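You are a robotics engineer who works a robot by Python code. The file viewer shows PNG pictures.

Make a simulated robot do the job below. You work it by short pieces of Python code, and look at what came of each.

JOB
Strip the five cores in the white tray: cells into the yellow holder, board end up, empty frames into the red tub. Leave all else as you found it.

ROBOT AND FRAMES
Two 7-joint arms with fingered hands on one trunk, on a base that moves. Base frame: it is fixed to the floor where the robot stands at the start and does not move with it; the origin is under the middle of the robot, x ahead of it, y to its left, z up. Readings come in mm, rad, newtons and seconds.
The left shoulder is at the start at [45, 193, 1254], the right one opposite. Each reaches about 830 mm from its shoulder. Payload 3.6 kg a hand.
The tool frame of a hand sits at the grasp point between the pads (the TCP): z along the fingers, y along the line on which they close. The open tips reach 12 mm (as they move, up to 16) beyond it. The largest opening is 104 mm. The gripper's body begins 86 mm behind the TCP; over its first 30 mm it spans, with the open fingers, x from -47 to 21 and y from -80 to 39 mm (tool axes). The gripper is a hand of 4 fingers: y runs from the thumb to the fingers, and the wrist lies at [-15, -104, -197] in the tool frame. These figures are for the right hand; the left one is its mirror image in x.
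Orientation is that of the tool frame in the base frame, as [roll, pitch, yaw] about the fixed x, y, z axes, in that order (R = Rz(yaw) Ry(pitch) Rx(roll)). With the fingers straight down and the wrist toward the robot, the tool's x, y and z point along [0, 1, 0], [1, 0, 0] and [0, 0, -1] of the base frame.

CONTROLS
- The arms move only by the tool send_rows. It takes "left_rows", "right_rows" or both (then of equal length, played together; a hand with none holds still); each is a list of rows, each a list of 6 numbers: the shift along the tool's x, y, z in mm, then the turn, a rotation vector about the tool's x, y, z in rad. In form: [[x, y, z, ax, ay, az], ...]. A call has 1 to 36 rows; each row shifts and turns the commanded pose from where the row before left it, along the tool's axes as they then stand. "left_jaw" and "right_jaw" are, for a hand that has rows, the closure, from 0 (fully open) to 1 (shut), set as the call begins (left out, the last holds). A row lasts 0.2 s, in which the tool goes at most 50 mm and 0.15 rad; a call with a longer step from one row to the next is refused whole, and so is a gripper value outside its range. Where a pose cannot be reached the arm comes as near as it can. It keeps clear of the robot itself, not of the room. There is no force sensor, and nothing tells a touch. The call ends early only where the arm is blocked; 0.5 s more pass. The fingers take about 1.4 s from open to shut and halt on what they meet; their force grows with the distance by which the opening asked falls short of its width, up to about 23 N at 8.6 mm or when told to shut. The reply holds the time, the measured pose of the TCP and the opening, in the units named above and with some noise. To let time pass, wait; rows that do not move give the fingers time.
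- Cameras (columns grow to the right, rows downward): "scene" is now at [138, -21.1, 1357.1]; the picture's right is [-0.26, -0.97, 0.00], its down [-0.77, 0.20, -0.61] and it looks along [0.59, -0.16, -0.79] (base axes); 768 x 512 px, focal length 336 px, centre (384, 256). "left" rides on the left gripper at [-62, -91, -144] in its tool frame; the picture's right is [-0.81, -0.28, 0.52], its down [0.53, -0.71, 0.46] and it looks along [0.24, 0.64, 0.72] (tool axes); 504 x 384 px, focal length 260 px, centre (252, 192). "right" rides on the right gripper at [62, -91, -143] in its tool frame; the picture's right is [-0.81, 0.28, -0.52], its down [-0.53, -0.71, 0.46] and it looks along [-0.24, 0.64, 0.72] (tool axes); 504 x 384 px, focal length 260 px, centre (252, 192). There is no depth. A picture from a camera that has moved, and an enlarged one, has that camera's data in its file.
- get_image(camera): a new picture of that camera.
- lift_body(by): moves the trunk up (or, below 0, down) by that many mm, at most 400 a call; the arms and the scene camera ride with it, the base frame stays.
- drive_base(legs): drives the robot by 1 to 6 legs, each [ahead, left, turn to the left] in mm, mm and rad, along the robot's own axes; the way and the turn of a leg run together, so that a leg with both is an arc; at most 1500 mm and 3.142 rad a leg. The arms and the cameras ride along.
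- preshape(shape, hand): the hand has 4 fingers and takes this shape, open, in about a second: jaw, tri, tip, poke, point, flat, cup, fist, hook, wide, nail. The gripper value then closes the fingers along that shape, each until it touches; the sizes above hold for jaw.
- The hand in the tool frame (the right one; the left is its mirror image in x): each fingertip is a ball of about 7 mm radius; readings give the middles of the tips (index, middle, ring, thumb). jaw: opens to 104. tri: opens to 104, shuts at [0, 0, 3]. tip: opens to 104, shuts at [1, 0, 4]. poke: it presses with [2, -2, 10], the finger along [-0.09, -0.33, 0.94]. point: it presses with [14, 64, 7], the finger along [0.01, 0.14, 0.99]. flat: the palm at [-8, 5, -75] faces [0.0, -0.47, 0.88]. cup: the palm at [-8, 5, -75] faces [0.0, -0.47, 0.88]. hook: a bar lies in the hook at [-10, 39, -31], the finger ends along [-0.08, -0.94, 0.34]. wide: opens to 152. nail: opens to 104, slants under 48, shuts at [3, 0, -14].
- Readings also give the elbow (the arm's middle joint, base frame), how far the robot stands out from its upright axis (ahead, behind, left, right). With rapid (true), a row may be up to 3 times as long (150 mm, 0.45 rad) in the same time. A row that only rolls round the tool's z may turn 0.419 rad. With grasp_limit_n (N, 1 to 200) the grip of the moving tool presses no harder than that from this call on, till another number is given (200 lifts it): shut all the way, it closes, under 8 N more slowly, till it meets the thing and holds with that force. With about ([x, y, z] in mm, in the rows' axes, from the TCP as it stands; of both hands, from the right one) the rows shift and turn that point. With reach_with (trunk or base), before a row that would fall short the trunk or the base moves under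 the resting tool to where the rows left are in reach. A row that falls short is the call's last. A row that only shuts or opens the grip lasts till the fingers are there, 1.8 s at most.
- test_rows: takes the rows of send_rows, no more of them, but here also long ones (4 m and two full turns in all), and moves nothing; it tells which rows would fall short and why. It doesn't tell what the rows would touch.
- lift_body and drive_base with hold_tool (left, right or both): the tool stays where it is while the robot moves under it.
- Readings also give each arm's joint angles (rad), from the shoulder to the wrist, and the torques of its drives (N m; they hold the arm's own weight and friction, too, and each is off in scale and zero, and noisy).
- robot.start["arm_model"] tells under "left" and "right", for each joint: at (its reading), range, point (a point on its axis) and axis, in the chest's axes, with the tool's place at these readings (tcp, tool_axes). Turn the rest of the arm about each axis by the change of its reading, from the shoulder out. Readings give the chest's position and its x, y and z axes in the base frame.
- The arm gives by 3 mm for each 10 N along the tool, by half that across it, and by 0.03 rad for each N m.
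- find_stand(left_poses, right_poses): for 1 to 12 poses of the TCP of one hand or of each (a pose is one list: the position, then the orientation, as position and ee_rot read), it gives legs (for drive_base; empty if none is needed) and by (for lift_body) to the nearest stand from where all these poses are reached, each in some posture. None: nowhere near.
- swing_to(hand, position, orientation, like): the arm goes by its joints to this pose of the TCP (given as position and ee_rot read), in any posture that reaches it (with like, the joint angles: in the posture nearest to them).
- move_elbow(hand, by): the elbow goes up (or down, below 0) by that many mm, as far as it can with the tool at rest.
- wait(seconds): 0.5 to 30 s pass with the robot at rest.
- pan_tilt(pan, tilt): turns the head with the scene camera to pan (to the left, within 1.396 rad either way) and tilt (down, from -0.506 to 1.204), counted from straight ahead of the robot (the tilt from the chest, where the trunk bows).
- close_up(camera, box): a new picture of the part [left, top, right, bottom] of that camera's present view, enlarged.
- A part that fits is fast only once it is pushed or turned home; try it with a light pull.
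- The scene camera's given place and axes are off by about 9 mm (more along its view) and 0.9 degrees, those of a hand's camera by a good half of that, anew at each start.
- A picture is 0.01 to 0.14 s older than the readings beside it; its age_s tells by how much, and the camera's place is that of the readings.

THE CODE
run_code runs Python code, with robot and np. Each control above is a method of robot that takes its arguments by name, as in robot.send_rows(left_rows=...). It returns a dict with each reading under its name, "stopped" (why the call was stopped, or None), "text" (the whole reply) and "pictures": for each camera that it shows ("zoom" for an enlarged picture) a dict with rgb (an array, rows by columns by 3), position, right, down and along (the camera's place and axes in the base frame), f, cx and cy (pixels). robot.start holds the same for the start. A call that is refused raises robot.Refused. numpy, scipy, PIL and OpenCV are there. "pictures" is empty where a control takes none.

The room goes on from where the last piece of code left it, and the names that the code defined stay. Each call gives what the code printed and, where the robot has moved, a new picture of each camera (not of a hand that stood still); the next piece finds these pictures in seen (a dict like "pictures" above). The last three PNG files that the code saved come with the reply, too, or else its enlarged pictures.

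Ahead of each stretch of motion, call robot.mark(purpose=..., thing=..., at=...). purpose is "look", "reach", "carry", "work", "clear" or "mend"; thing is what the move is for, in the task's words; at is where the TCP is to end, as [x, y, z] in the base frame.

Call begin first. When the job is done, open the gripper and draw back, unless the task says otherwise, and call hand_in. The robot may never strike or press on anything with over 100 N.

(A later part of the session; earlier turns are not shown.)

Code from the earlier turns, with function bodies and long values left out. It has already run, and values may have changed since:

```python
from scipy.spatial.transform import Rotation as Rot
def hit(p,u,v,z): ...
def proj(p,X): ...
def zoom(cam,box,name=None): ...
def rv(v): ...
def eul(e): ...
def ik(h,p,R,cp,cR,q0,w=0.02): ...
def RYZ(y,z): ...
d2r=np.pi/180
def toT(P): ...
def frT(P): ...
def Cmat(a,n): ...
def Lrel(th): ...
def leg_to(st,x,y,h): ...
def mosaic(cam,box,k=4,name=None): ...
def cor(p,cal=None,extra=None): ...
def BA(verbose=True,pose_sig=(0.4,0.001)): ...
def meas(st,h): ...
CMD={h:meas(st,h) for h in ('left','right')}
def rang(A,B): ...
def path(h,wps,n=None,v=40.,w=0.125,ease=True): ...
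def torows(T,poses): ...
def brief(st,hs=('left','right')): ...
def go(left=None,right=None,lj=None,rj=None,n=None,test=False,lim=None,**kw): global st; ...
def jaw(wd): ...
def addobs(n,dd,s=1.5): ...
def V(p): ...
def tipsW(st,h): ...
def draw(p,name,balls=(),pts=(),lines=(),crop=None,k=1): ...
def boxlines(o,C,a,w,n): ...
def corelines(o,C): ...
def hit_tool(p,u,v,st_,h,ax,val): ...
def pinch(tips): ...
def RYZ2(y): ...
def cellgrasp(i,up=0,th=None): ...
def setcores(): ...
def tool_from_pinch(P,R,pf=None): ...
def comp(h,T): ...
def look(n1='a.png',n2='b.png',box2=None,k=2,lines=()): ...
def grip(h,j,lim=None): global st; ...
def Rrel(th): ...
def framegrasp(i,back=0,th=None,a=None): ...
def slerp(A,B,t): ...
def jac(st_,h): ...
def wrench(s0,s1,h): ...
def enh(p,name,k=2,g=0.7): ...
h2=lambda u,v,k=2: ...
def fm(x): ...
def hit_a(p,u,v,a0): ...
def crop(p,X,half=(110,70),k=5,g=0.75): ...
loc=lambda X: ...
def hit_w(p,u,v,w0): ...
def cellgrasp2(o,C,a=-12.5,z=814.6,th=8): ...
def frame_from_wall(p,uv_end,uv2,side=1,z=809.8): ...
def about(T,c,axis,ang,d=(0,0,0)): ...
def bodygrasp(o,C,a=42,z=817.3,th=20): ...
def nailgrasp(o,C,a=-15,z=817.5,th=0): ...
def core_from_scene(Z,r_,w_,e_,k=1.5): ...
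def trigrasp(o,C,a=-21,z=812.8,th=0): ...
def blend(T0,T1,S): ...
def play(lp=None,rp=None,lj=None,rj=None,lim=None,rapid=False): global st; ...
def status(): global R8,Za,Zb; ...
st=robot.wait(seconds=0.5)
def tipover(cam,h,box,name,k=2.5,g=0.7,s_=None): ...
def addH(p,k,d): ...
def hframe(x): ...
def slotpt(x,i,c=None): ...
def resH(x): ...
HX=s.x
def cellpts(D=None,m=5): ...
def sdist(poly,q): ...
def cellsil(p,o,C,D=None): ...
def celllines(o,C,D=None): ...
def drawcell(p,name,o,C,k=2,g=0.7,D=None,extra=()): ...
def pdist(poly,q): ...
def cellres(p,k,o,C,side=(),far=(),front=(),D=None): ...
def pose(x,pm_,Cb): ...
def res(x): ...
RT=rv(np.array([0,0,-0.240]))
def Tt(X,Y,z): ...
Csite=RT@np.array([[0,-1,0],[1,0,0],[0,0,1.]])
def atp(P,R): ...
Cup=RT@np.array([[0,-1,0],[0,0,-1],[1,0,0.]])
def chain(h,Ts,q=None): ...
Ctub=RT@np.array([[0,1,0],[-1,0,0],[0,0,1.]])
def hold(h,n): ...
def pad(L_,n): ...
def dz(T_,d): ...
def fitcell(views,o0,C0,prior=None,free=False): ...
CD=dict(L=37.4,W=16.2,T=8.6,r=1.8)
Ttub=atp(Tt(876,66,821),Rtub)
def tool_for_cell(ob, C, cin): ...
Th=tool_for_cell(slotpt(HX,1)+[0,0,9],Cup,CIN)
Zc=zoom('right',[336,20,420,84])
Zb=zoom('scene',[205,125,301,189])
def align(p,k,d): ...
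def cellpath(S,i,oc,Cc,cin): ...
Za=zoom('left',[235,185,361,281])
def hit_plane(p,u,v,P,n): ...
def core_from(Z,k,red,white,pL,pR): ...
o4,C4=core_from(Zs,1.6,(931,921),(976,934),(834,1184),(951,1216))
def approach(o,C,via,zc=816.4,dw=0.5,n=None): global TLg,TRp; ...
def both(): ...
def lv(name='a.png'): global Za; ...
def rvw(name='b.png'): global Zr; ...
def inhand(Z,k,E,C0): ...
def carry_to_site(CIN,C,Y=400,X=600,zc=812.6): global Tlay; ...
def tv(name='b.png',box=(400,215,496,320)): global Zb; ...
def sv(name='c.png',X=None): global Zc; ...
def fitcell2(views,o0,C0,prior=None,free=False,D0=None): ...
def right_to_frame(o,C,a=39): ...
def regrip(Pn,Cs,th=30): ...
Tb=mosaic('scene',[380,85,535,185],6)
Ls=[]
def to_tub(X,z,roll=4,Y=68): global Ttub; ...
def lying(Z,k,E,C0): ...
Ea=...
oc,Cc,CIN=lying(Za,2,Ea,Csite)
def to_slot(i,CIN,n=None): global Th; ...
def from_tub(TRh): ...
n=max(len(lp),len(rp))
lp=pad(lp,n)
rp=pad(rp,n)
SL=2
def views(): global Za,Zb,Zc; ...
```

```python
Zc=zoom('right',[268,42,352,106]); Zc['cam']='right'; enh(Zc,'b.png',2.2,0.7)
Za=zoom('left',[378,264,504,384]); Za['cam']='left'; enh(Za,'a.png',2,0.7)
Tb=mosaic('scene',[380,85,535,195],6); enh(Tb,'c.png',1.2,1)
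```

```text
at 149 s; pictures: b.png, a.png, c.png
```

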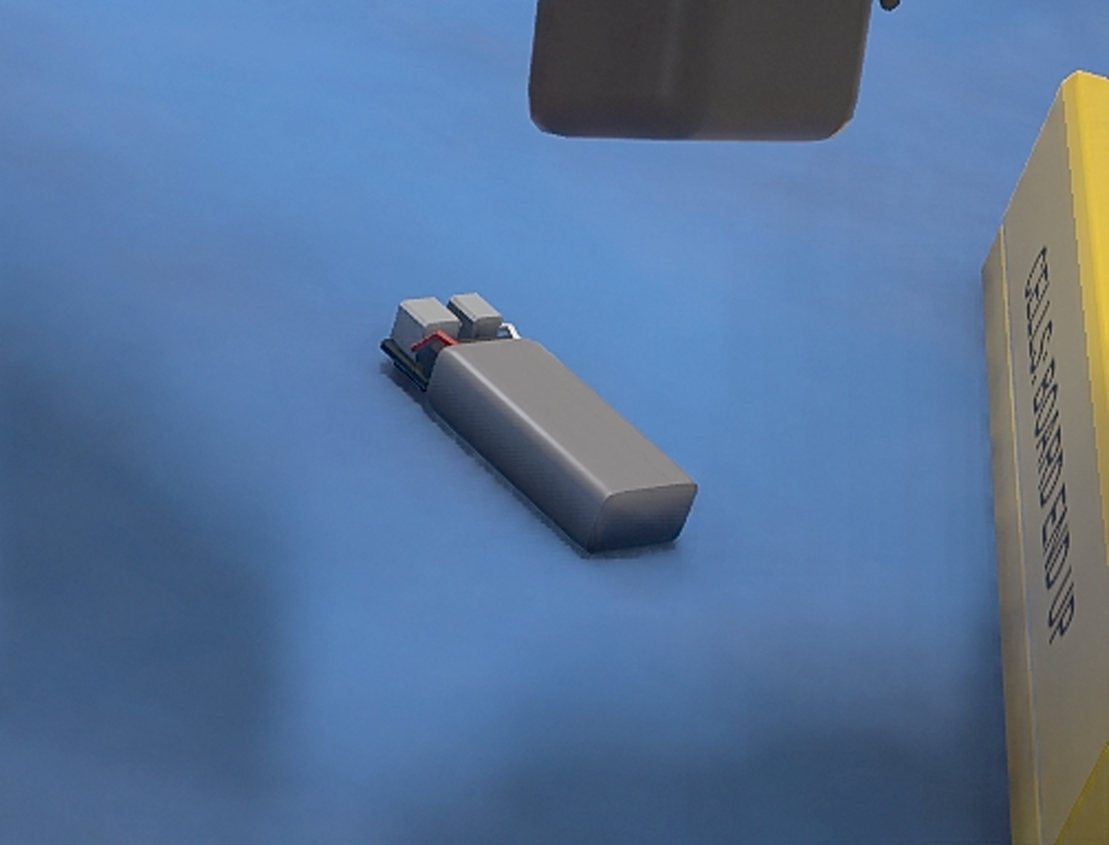

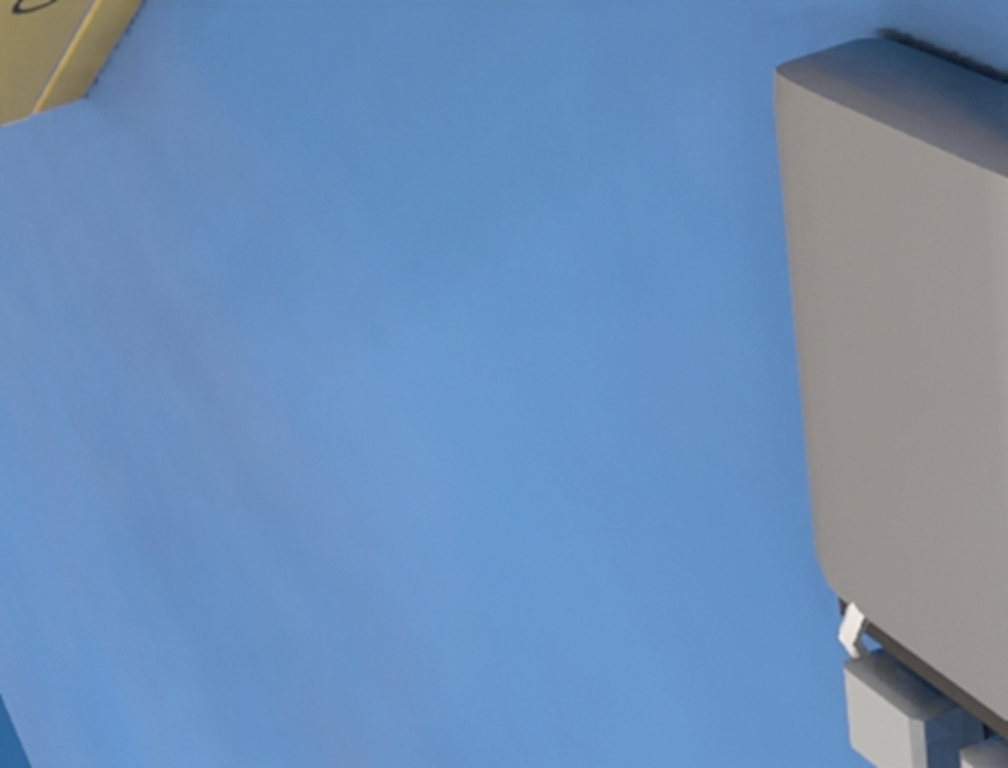

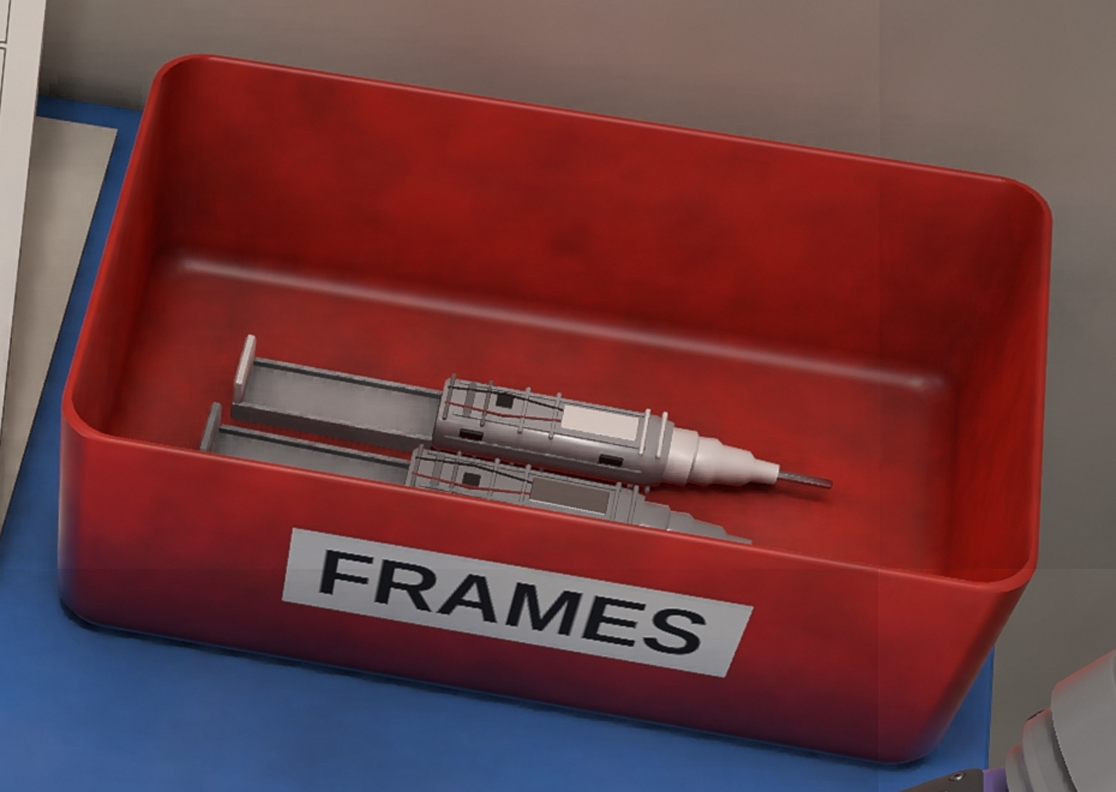

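```python
Ec=dict(side=[(430,402),(510,480),(585,548),(545,347),(620,415),(690,478)],far=[(592,550),(597,515),(612,493),(655,486),(697,485),(688,520),(676,541),(635,547)],front=[(443,348),(485,341),(530,339),(432,375)])
Ea=dict(side=[(777,100),(795,330),(815,540)],far=[(778,70),(820,50),(870,38),(940,58),(850,102),(950,150)],front=[(835,590),(900,645),(980,712)])
o0=hit(V(Zc),*h2(450,312,2.2),808.3); o0[2]=804
oc,Cc,D=fitcell2([(Za,2,Ea,.25,.6),(Zc,2.2,Ec,.25,2.)],o0,Csite@rv(np.array([0,0,30*d2r])),prior=lambda o,C:np.r_[(o[2]-804.0)/.3,C[2,0]/.005,C[2,1]/.01])
print(toT(oc))
Cl=Cmat(np.r_[Cc[:2,0],0],[0,0,1]); ol=oc.copy()
for th in (30,22):
    Tg=atp(np.r_[(oc+Cl@[-5,0,0])[:2],809.3],Cl@Lrel(th)); chain('left',[dz(Tg,30),Tg])
```

```text
shift [ 0.2 -1.2  0. ] rot [0.9 0.2 9.7] dims [np.float64(37.4), np.float64(16.2), np.float64(8.6)] offs [-0.1  0.1  0.6  0. ] rms 0.85
[596.23 408.61 804.02]
left [598. 406. 842.] err 0.0 margin 0.40 [-0.06  0.31  0.29  2.11  0.37 -0.97  0.8 ] elbow [161. 392. 972.]
left [598. 406. 812.] err 0.0 margin 0.49 [-0.09  0.39  0.2   2.02  0.33 -0.84  0.92] elbow [158. 414. 982.]
left [599. 406. 842.] err 0.0 margin 0.37 [-0.    0.31  0.23  2.14  0.22 -1.13  0.82] elbow [178. 392. 967.]
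left [599. 406. 812.] err 0.0 margin 0.46 [-0.03  0.42  0.13  2.05  0.19 -1.    0.98] elbow [173. 421. 980.]
at 149 s; pictures: none, as the robot has not moved
```

```python
Tg=atp(np.r_[(oc+Cl@[-10,0,0])[:2],811.0],Cl@Lrel(27)); L0_=CMD['left']
w1=(Tt(640,415,890),slerp(L0_[1],Tg[1],0.4)); w2=(dz(Tg,48)[0]+Tt(8,0,0),slerp(L0_[1],Tg[1],0.85))
lp,_=path('left',[w1,w2,dz(Tg,20)],v=42,w=0.138); lp=lp[:-1]+[dz(Tg,17),dz(Tg,7),dz(Tg,1.5),Tg]
print(len(lp),robot.test_rows(left_rows=torows(CMD['left'],lp))['text'][:60])
robot.mark(purpose='mend',thing='pick up the slipped cell of core 3',at=[float(x) for x in Tg[0]])
play(lp,None,lj=jaw(25))
REF=st; print(((tipsW(st,'left')[[0,3]]-ol)@Cl).round(1),st['left_fingertips'])
lv(); sv('b.png')
```

```text
17 every row is in reach
left fingertips at the last pose, as n
t 154.8 stopped None
left [681.7 246.7 813.6] err [ 1.44 -0.11 -0.25] [ 0.01 -0.25 -0.14] w 23.5 q [-0.07  0.56  0.07  2.04  0.22 -0.87  1.16] tq [ 3.39  8.54  4.23  5.05 -0.08  0.54 -0.26]
[[-11.4 -19.7   5.9]
 [-10.2  18.7   7.1]] [[-0.1, 18.4, 4.3], [9.1, -4.3, -46.9], [24.9, -6.9, -56.0], [0.2, -19.9, 2.6]]
at 155 s; pictures: scene, left, a.png, b.png
```

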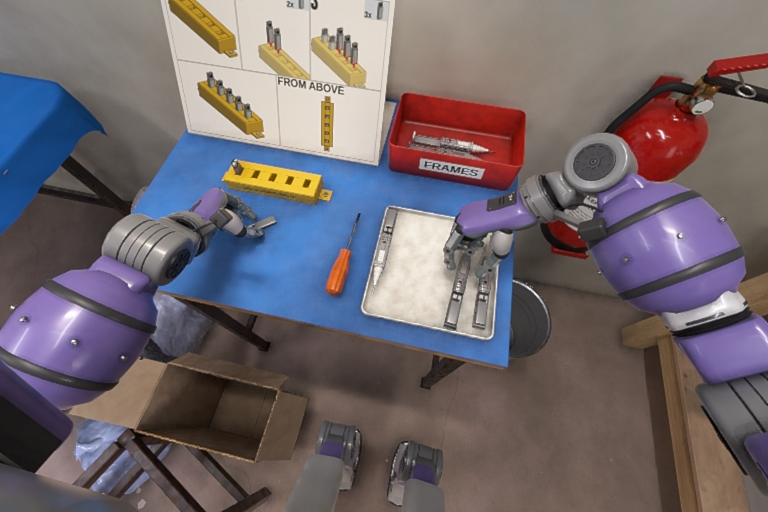

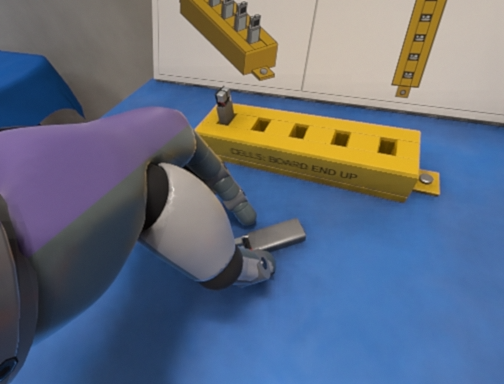

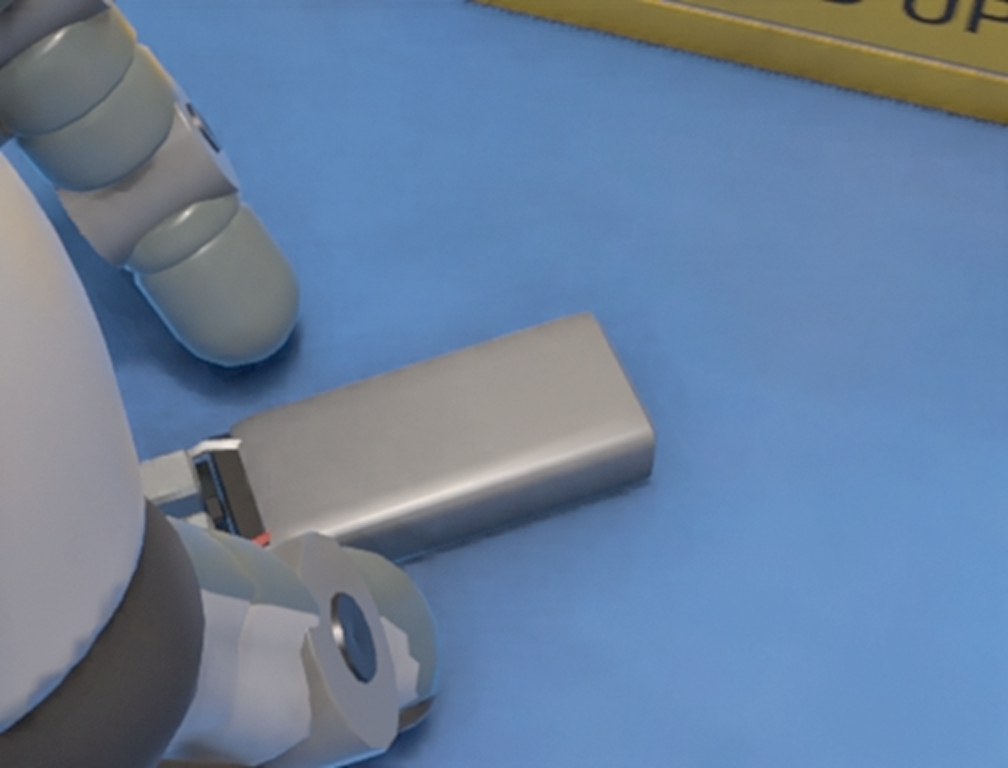

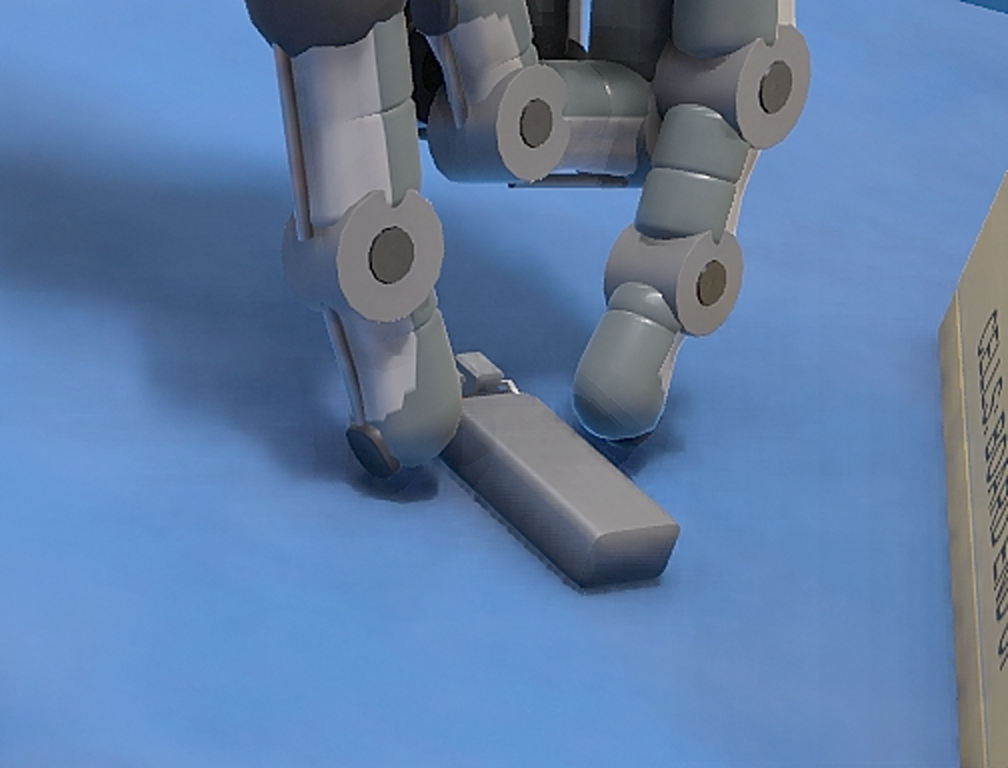

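```python
Ea=dict(side=[(250,418),(420,362),(575,315),(640,480),(520,520),(410,556)],far=[(592,315),(622,375),(652,430),(654,455),(648,474)],front=[(232,430),(250,485),(268,530)])
oc,Cc,CIN=lying(Za,2,Ea,Cl)
pm=tipsW(st,'left')[[0,3]].mean(0); e=Cc.T@(pm-oc)
L1_=(CMD['left'][0]+Cc[:,1]*(0.5-e[1])+[0,0,-2.6],CMD['left'][1])
play([L1_],None)
print(((tipsW(st,'left')[[0,3]]-oc)@Cc).round(1),wrench(REF,st,'left')[0].round(1))
grip('left',1.0,3)
print(((tipsW(st,'left')[[0,3]]-oc)@Cc).round(1),wrench(REF,st,'left')[0].round(1))
lv('a.png')
```

```text
shift [ 7.5  2.6 -0.2] rot [-0.  -0.2  1. ] [] rms 0.52
pinch in cell [-10.1  -2.4   6.8]
t 155.5 stopped None
left [679.5 245.3 812.4] err [ 1.85 -0.18  1.15] [ 0.06 -0.35 -0.14] w 27.2 q [-0.08  0.55  0.07  2.04  0.21 -0.86  1.16] tq [ 1.13  6.77  3.45  5.21  0.08  0.28 -0.24]
[[-11.2 -19.    5. ]
 [ -9.1  18.7   7.6]] [ 3.1  0.5 -0.4]
t 156.2 stopped None
left [679.1 243.1 811.2] err [ 1.45 -2.38 -0.05] [-0.03 -0.16 -0.13] w 22.1 q [-0.08  0.55  0.07  2.04  0.21 -0.87  1.16] tq [ 3.02  8.08  4.55  5.01 -0.19  0.39 -0.22]
[[-1.5, 14.2, 2.8], [8.7, -3.6, -52.1], [25.2, -6.5, -60.6], [-1.2, -17.9, 2.3]]
[[-13.5 -13.4   5.7]
 [-12.3  18.7   5.9]] [ 0.6 -0.8 -0.5]
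at 156 s; pictures: scene, a.png
```

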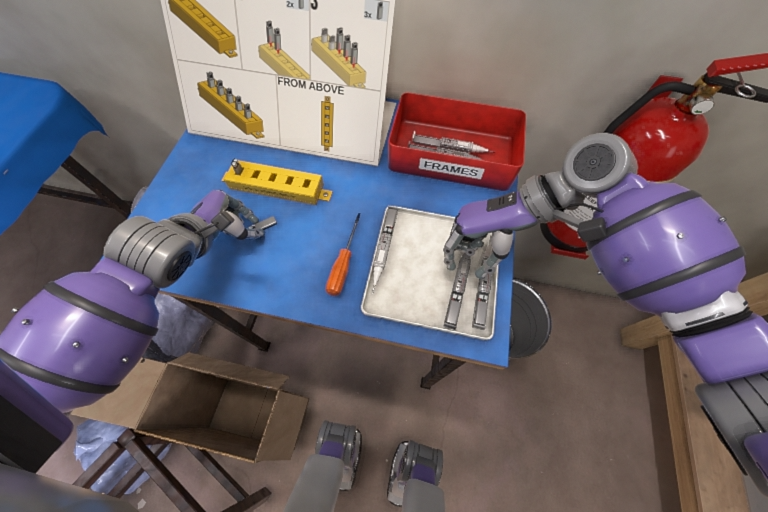

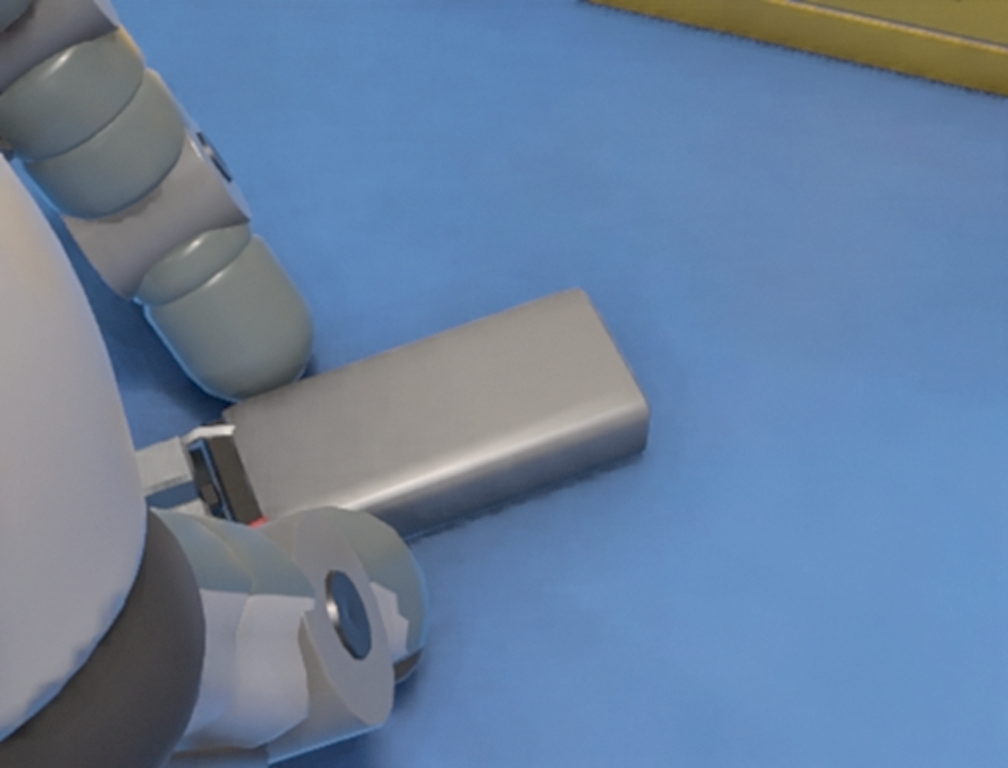

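```python
play(hold('left',3),None,lj=1.0,lim=5)
print(((tipsW(st,'left')[[0,3]]-oc)@Cc).round(1),wrench(REF,st,'left')[0].round(1))
lv('a.png'); sv('b.png')
```

```text
t 157.0 stopped None
left [679.1 243.  811.4] err [ 1.45 -2.48  0.15] [-0.14 -0.21 -0.13] w 19.4 q [-0.08  0.55  0.07  2.04  0.21 -0.87  1.16] tq [ 2.44  8.34  4.52  4.72 -0.29  0.36 -0.25]
[[-13.6 -11.2   5.4]
 [-12.4  16.    6.3]] [ 0.5 -1.2  0.1]
at 157 s; pictures: scene, a.png, b.png
```

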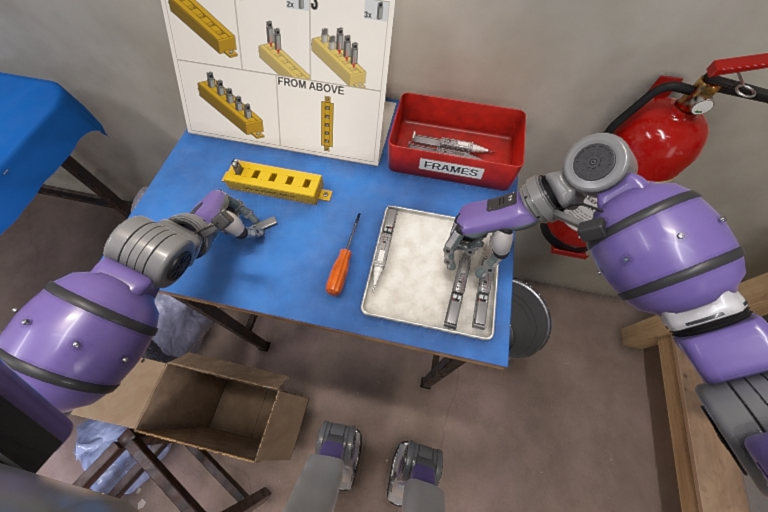

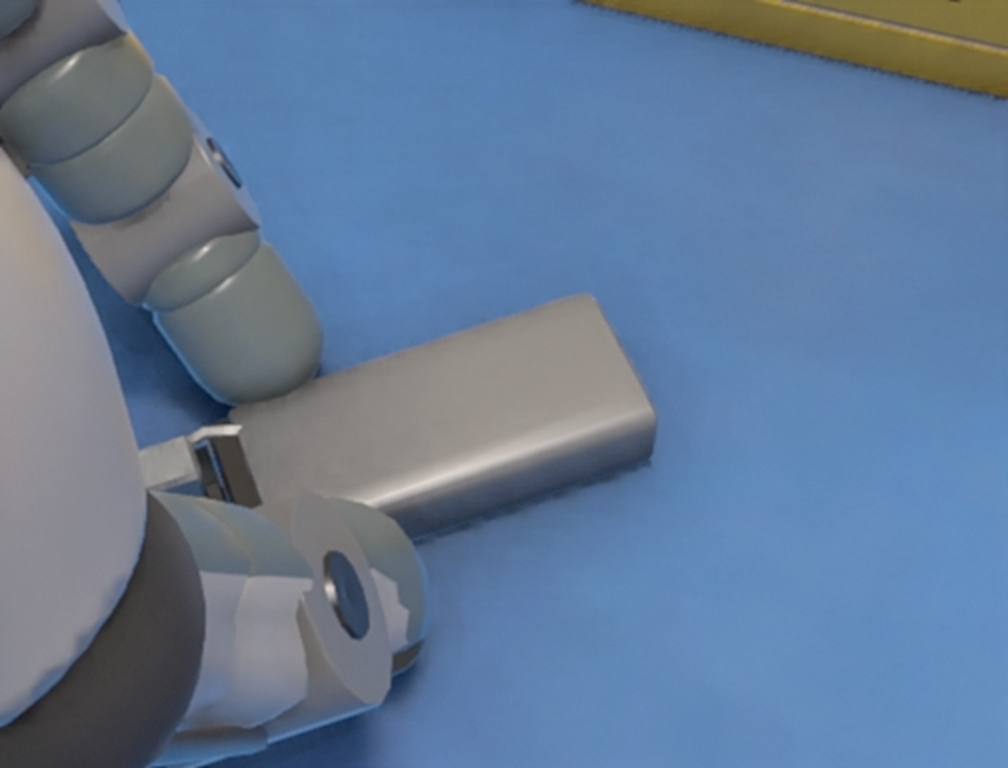

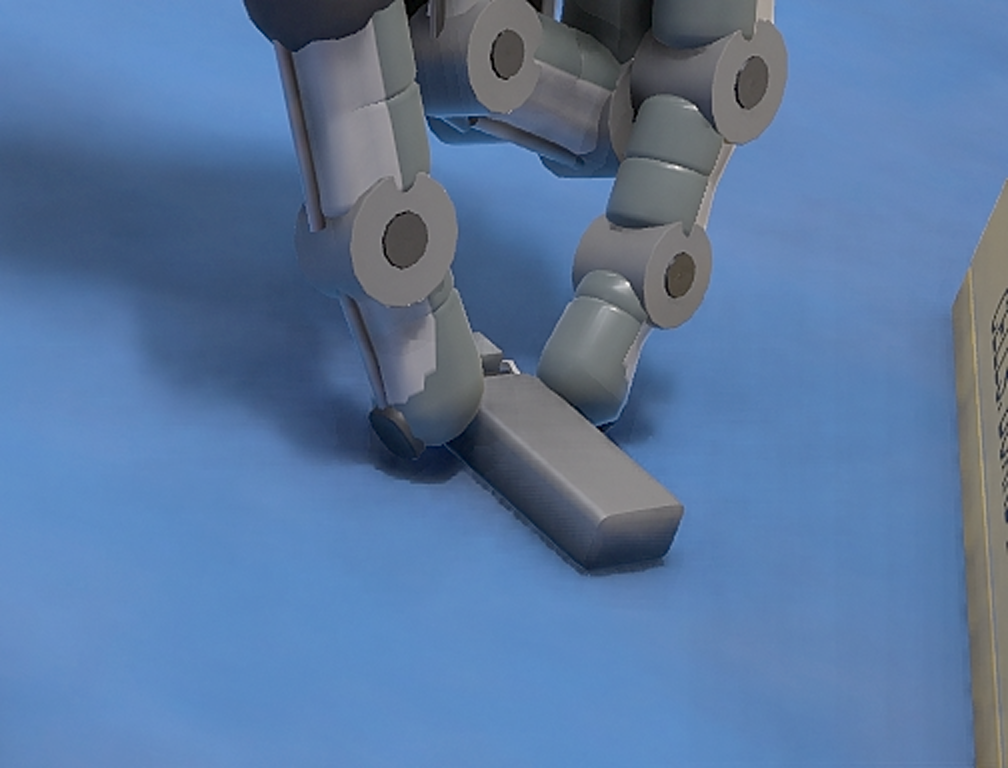

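```python
L0_=CMD['left']
robot.mark(purpose='carry',thing='cell of core 3 (to the yellow holder)',at=[780.,243.,875.])
play([dz(L0_,d) for d in (4,10,16)],None,lj=1.0,lim=4)
print(st['left_fingertips'])
lv('a.png'); sv('b.png')
```

```text
t 158.0 stopped None
left [679.3 244.6 825.6] err [ 1.65 -0.88 -1.65] [ 0.09 -0.28  0.  ] w 16.4 q [-0.09  0.58  0.07  2.08  0.22 -0.9   1.19] tq [ 3.03  9.22  5.46  6.44 -0.11  0.56 -0.14]
[[-1.0, 12.3, 4.1], [8.8, -3.3, -53.7], [25.2, -6.2, -62.1], [-0.1, -15.2, 1.4]]
at 158 s; pictures: scene, left, a.png, b.png
```

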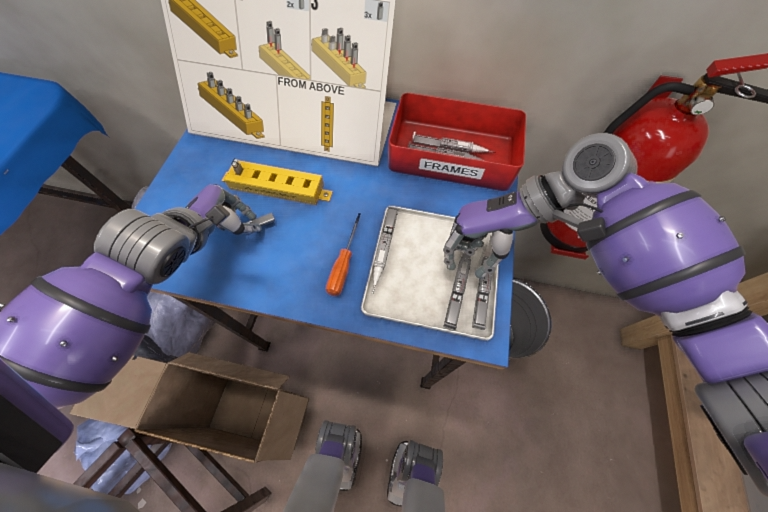

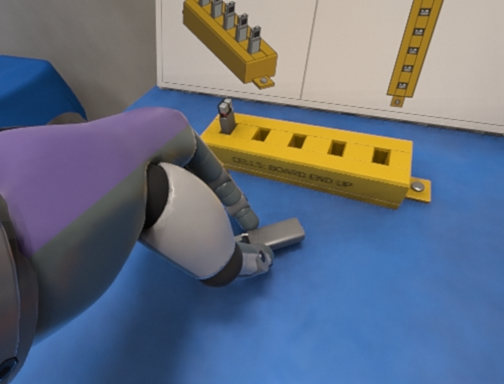

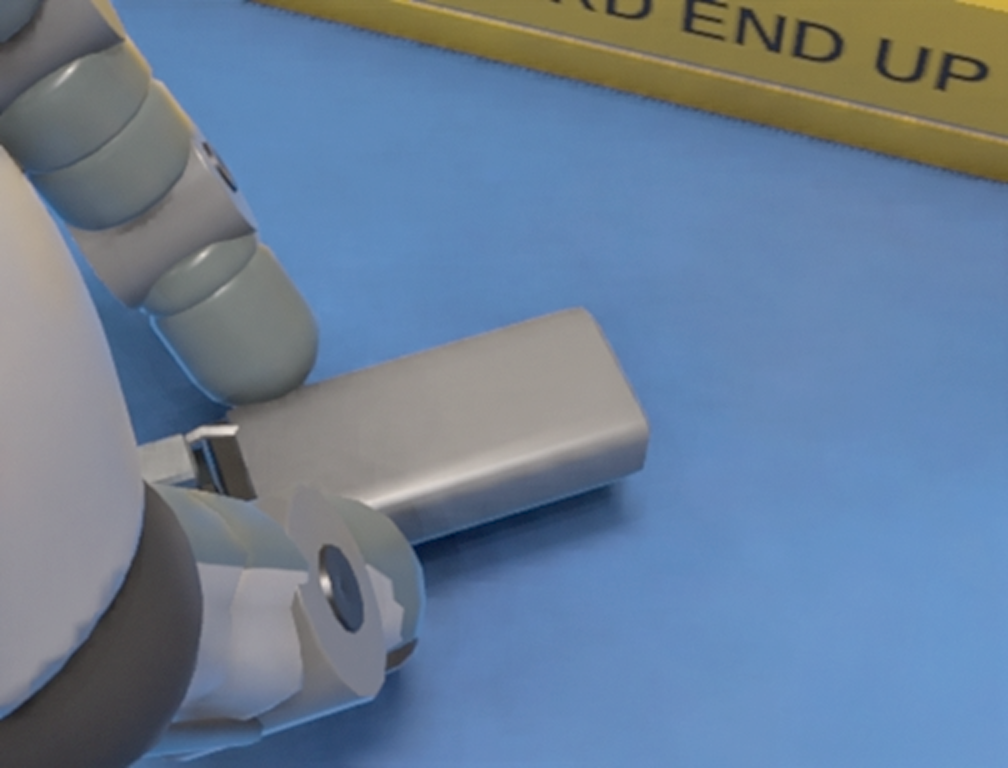

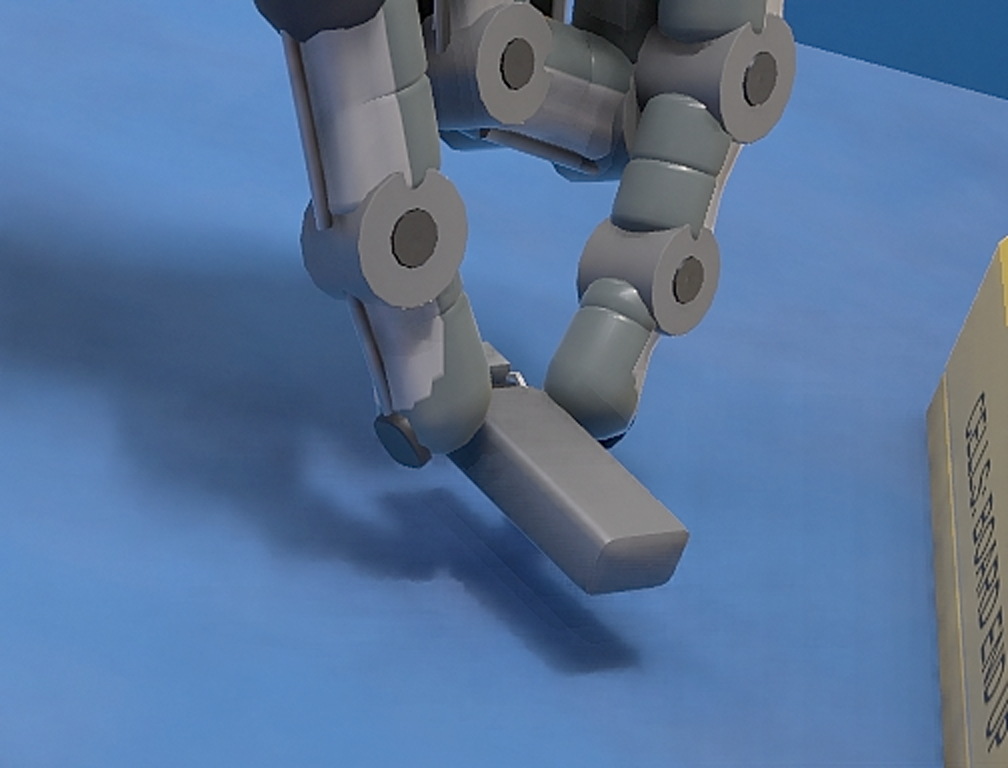

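```python
Ea=dict(side=[(250,405),(410,355),(565,310),(630,477),(520,512),(425,540)],far=[(585,310),(617,370),(647,425),(647,450),(641,470)],front=[(230,415),(243,460),(256,497)])
Ec=dict(side=[(455,462),(520,525),(585,590),(550,392),(615,457),(680,525)],far=[(593,593),(597,565),(608,543),(650,535),(688,533),(680,562),(668,582),(630,590)])
pm=tipsW(st,'left')[[0,3]].mean(0); pl,Rl=meas(st,'left')
oc,Cc,D=fitcell2([(Za,2,Ea,.2,.3),(Zc,2,Ec,.25,2.5)],pm+Cl@np.array([12,0,-5.8]),Cl,prior=lambda o,C:np.r_[(C[:,1]@(pm-o))/.5,(C[:,2]@(pm-o)-5.6)/.6])
print(Cc.T@(pm-oc)); CIN=(Rl.T@(oc-pl),Rl.T@Cc)
def to_slot(i,CIN,n=None,up=24):
    global Th
    Th=tool_for_cell(slotpt(HX,i)+[0,0,7],Cup,CIN); L0_=CMD['left']; p0=toT(L0_[0]); p1=toT(Th[0])
    w1=(L0_[0]+[0,0,up],slerp(L0_[1],Th[1],0.13))
    w2=(Tt(p0[0]*.66+p1[0]*.34,p0[1]*.6+p1[1]*.4,884),slerp(L0_[1],Th[1],0.56))
    w3=(Th[0]+Tt(-12,-3,12),slerp(L0_[1],Th[1],0.92))
    return path('left',[w1,w2,w3,Th],n=n,v=36,w=0.13)[0]
lp=to_slot(2,CIN); print(len(lp),robot.test_rows(left_rows=torows(CMD['left'],lp))['text'][:40])
play(lp,None)
REF=st; print(st['left_fingertips']); SL=2; views()
```

```text
shift [-0.3  0.6  0.6] rot [ 1.1 -4.   1.9] dims [np.float64(37.4), np.float64(16.2), np.float64(8.6)] offs [ 0.   0.1  1.4 -0.4] rms 0.7
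[-11.3   -0.15   5.98]
15 every row is in reach
left fingertips at
t 161.5 stopped None
left [782.  242.7 872.4] err [ 1.9  -0.56 -1.13] [ 0.35 -0.23 -0.28] w 16.5 q [ 0.74  0.6  -0.82  1.71 -0.44 -1.58  0.33] tq [11.83  5.78  5.67  5.75 -0.97  0.13 -0.11]
[[-1.0, 12.3, 4.1], [8.8, -3.3, -53.7], [24.6, -5.4, -60.7], [-0.1, -15.2, 1.4]]
at 161 s; pictures: scene, left, a.png, b.png, c.png
```

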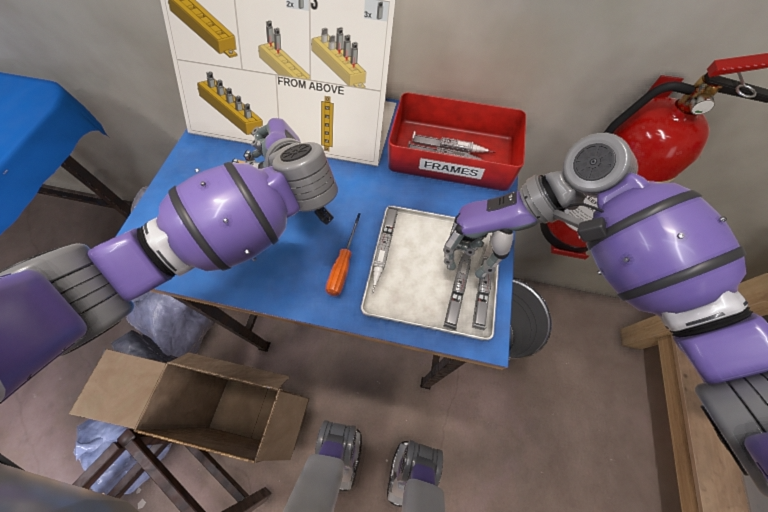

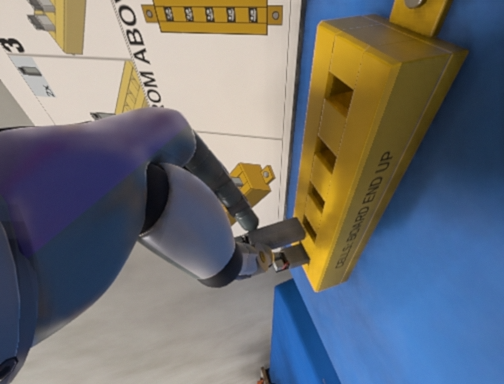

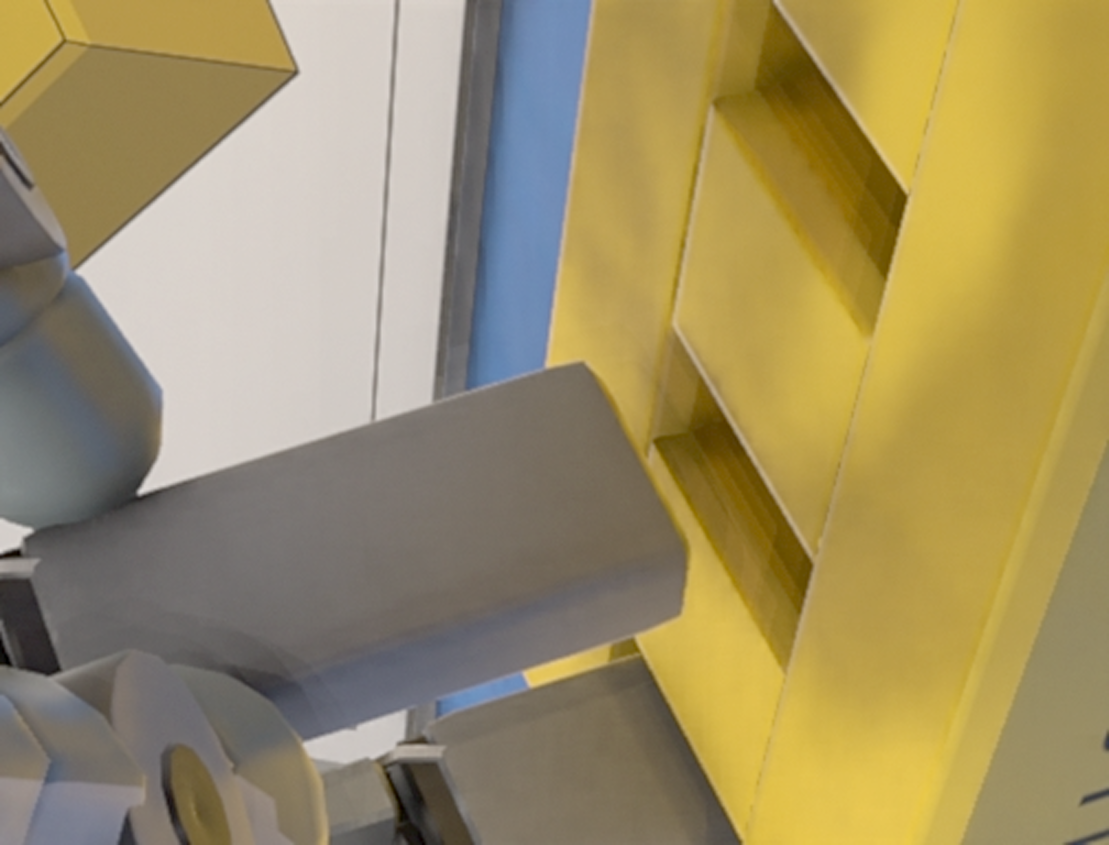

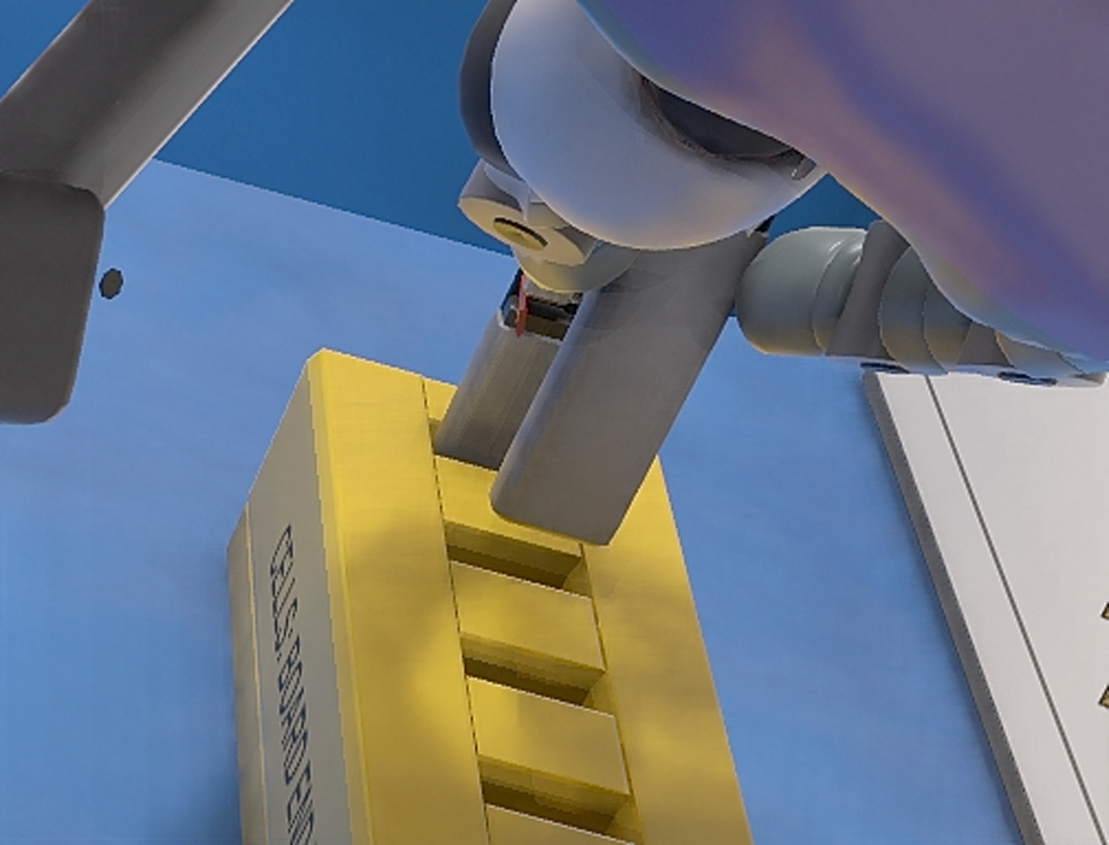

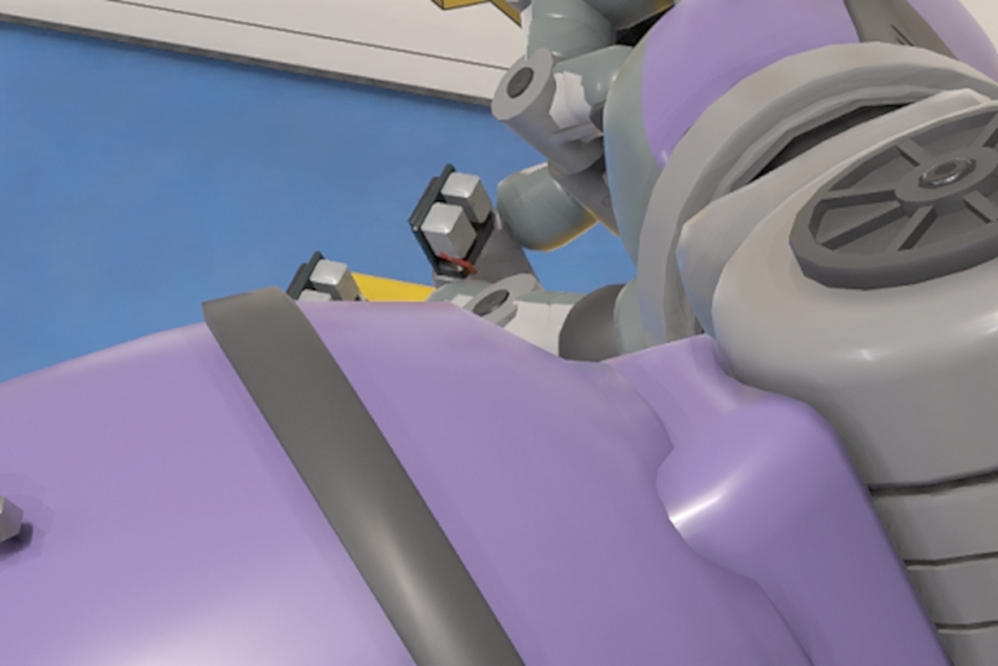

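```python
Za2=align(Za,2.2,{(2,'FR'):(674,327),(2,'FL'):(652,440),(2,'NR'):(815,561),(2,'NL'):(786,677),(3,'FL'):(713,102),(3,'NL'):(870,340),(3,'NR'):(909,197)})
Zc2=align(Zc,2.2,{(2,'NL'):(446,518),(2,'NR'):(451,560),(2,'FR'):(590,598),(3,'NL'):(461,630),(3,'FL'):(605,670),(3,'NR'):(466,676),(3,'FR'):(615,716)})
Ea=dict(side=[(140,495),(370,424),(560,368),(670,620),(520,671),(320,735)],far=[(585,363),(635,450),(685,540),(687,575),(682,610)],front=[(27,540),(42,600),(60,665)])
Ec=dict(side=[(575,318),(535,400),(495,485),(730,318),(675,425),(618,530)],far=[(493,505),(505,518),(550,532),(600,544)])
def at_slot(i,Za2,Zc2,Ea,Ec,k=2.2):
    pl,Rl=meas(st,'left'); pm=tipsW(st,'left')[[0,3]].mean(0)
    oc,Cc,D=fitcell2([(Za2,k,Ea,.2,.15),(Zc2,k,Ec,.25,.15)],pl+Rl@CIN[0],Rl@CIN[1],prior=lambda o,C:np.r_[(C[:,1]@(pm-o))/1.5])
    ob=oc-Cc[:,0]*(7+CD['L'])
    print('bottom rel slot',(RT.T@(ob-slotpt(HX,i))).round(1),'rot',(RT.T@Rot.from_matrix(Cc@Cup.T).as_rotvec()/d2r).round(1),'pinch',(Cc.T@(pm-oc)).round(1))
    return oc,Cc,(Rl.T@(oc-pl),Rl.T@Cc)
oc,Cc,CINn=at_slot(2,Za2,Zc2,Ea,Ec)
```

```text
left offset mm [ 2.11 -0.25] sd [0.23 0.22]
right offset mm [1.8  1.76] sd [0.14 0.14]
shift [0.7 0.7 1.8] rot [ 1.8  1.2 -0.3] dims [np.float64(37.4), np.float64(16.2), np.float64(8.6)] offs [-0.1 -0.1 -0.1 -0.1] rms 0.61
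bottom rel slot [ 1.2 -2.6  6.6] rot [-0.8  0.2  1.5] pinch [-12.1  -0.8   4. ]
at 161 s; pictures: none, as the robot has not moved
```

```python
z2=oc[2]+4.5; 
for z1 in (857.3,858.3):
    A1=hit(V(Zb),*h2(317,252,1.3),z1); A2=hit(V(Zb),*h2(449,165,1.3),z2)
    print(z1,z2,(RT.T@(A1-slotpt(HX,1))).round(1),(RT.T@(A2-slotpt(HX,2))).round(1))
# PCB far top corner in the left picture of cell 1 is hidden; kinematic guess:
pl,Rl=meas(st,'left'); ok=pl+Rl@CIN[0]; Ck=Rl@CIN[1]; print((RT.T@(ok-Ck[:,0]*(7+CD['L'])-slotpt(HX,2))).round(1))
drawcell(Za2,'a.png',oc,Cc,k=2.2); drawcell(Zc2,'b.png',oc,Cc,k=2.2); drawcell(Zb,'c.png',oc,Cc,k=1.3,extra=celllines(slotpt(HX,1)+[0,0,22],Cup))
```

```text
857.3 887.086326972239 [ 7.6  2.8 25.7] [ 7.6  0.2 55.5]
858.3 887.086326972239 [ 6.9  2.  26.7] [ 7.6  0.2 55.5]
[2.1 0.2 5.9]
at 161 s; pictures: a.png, b.png, c.png
```

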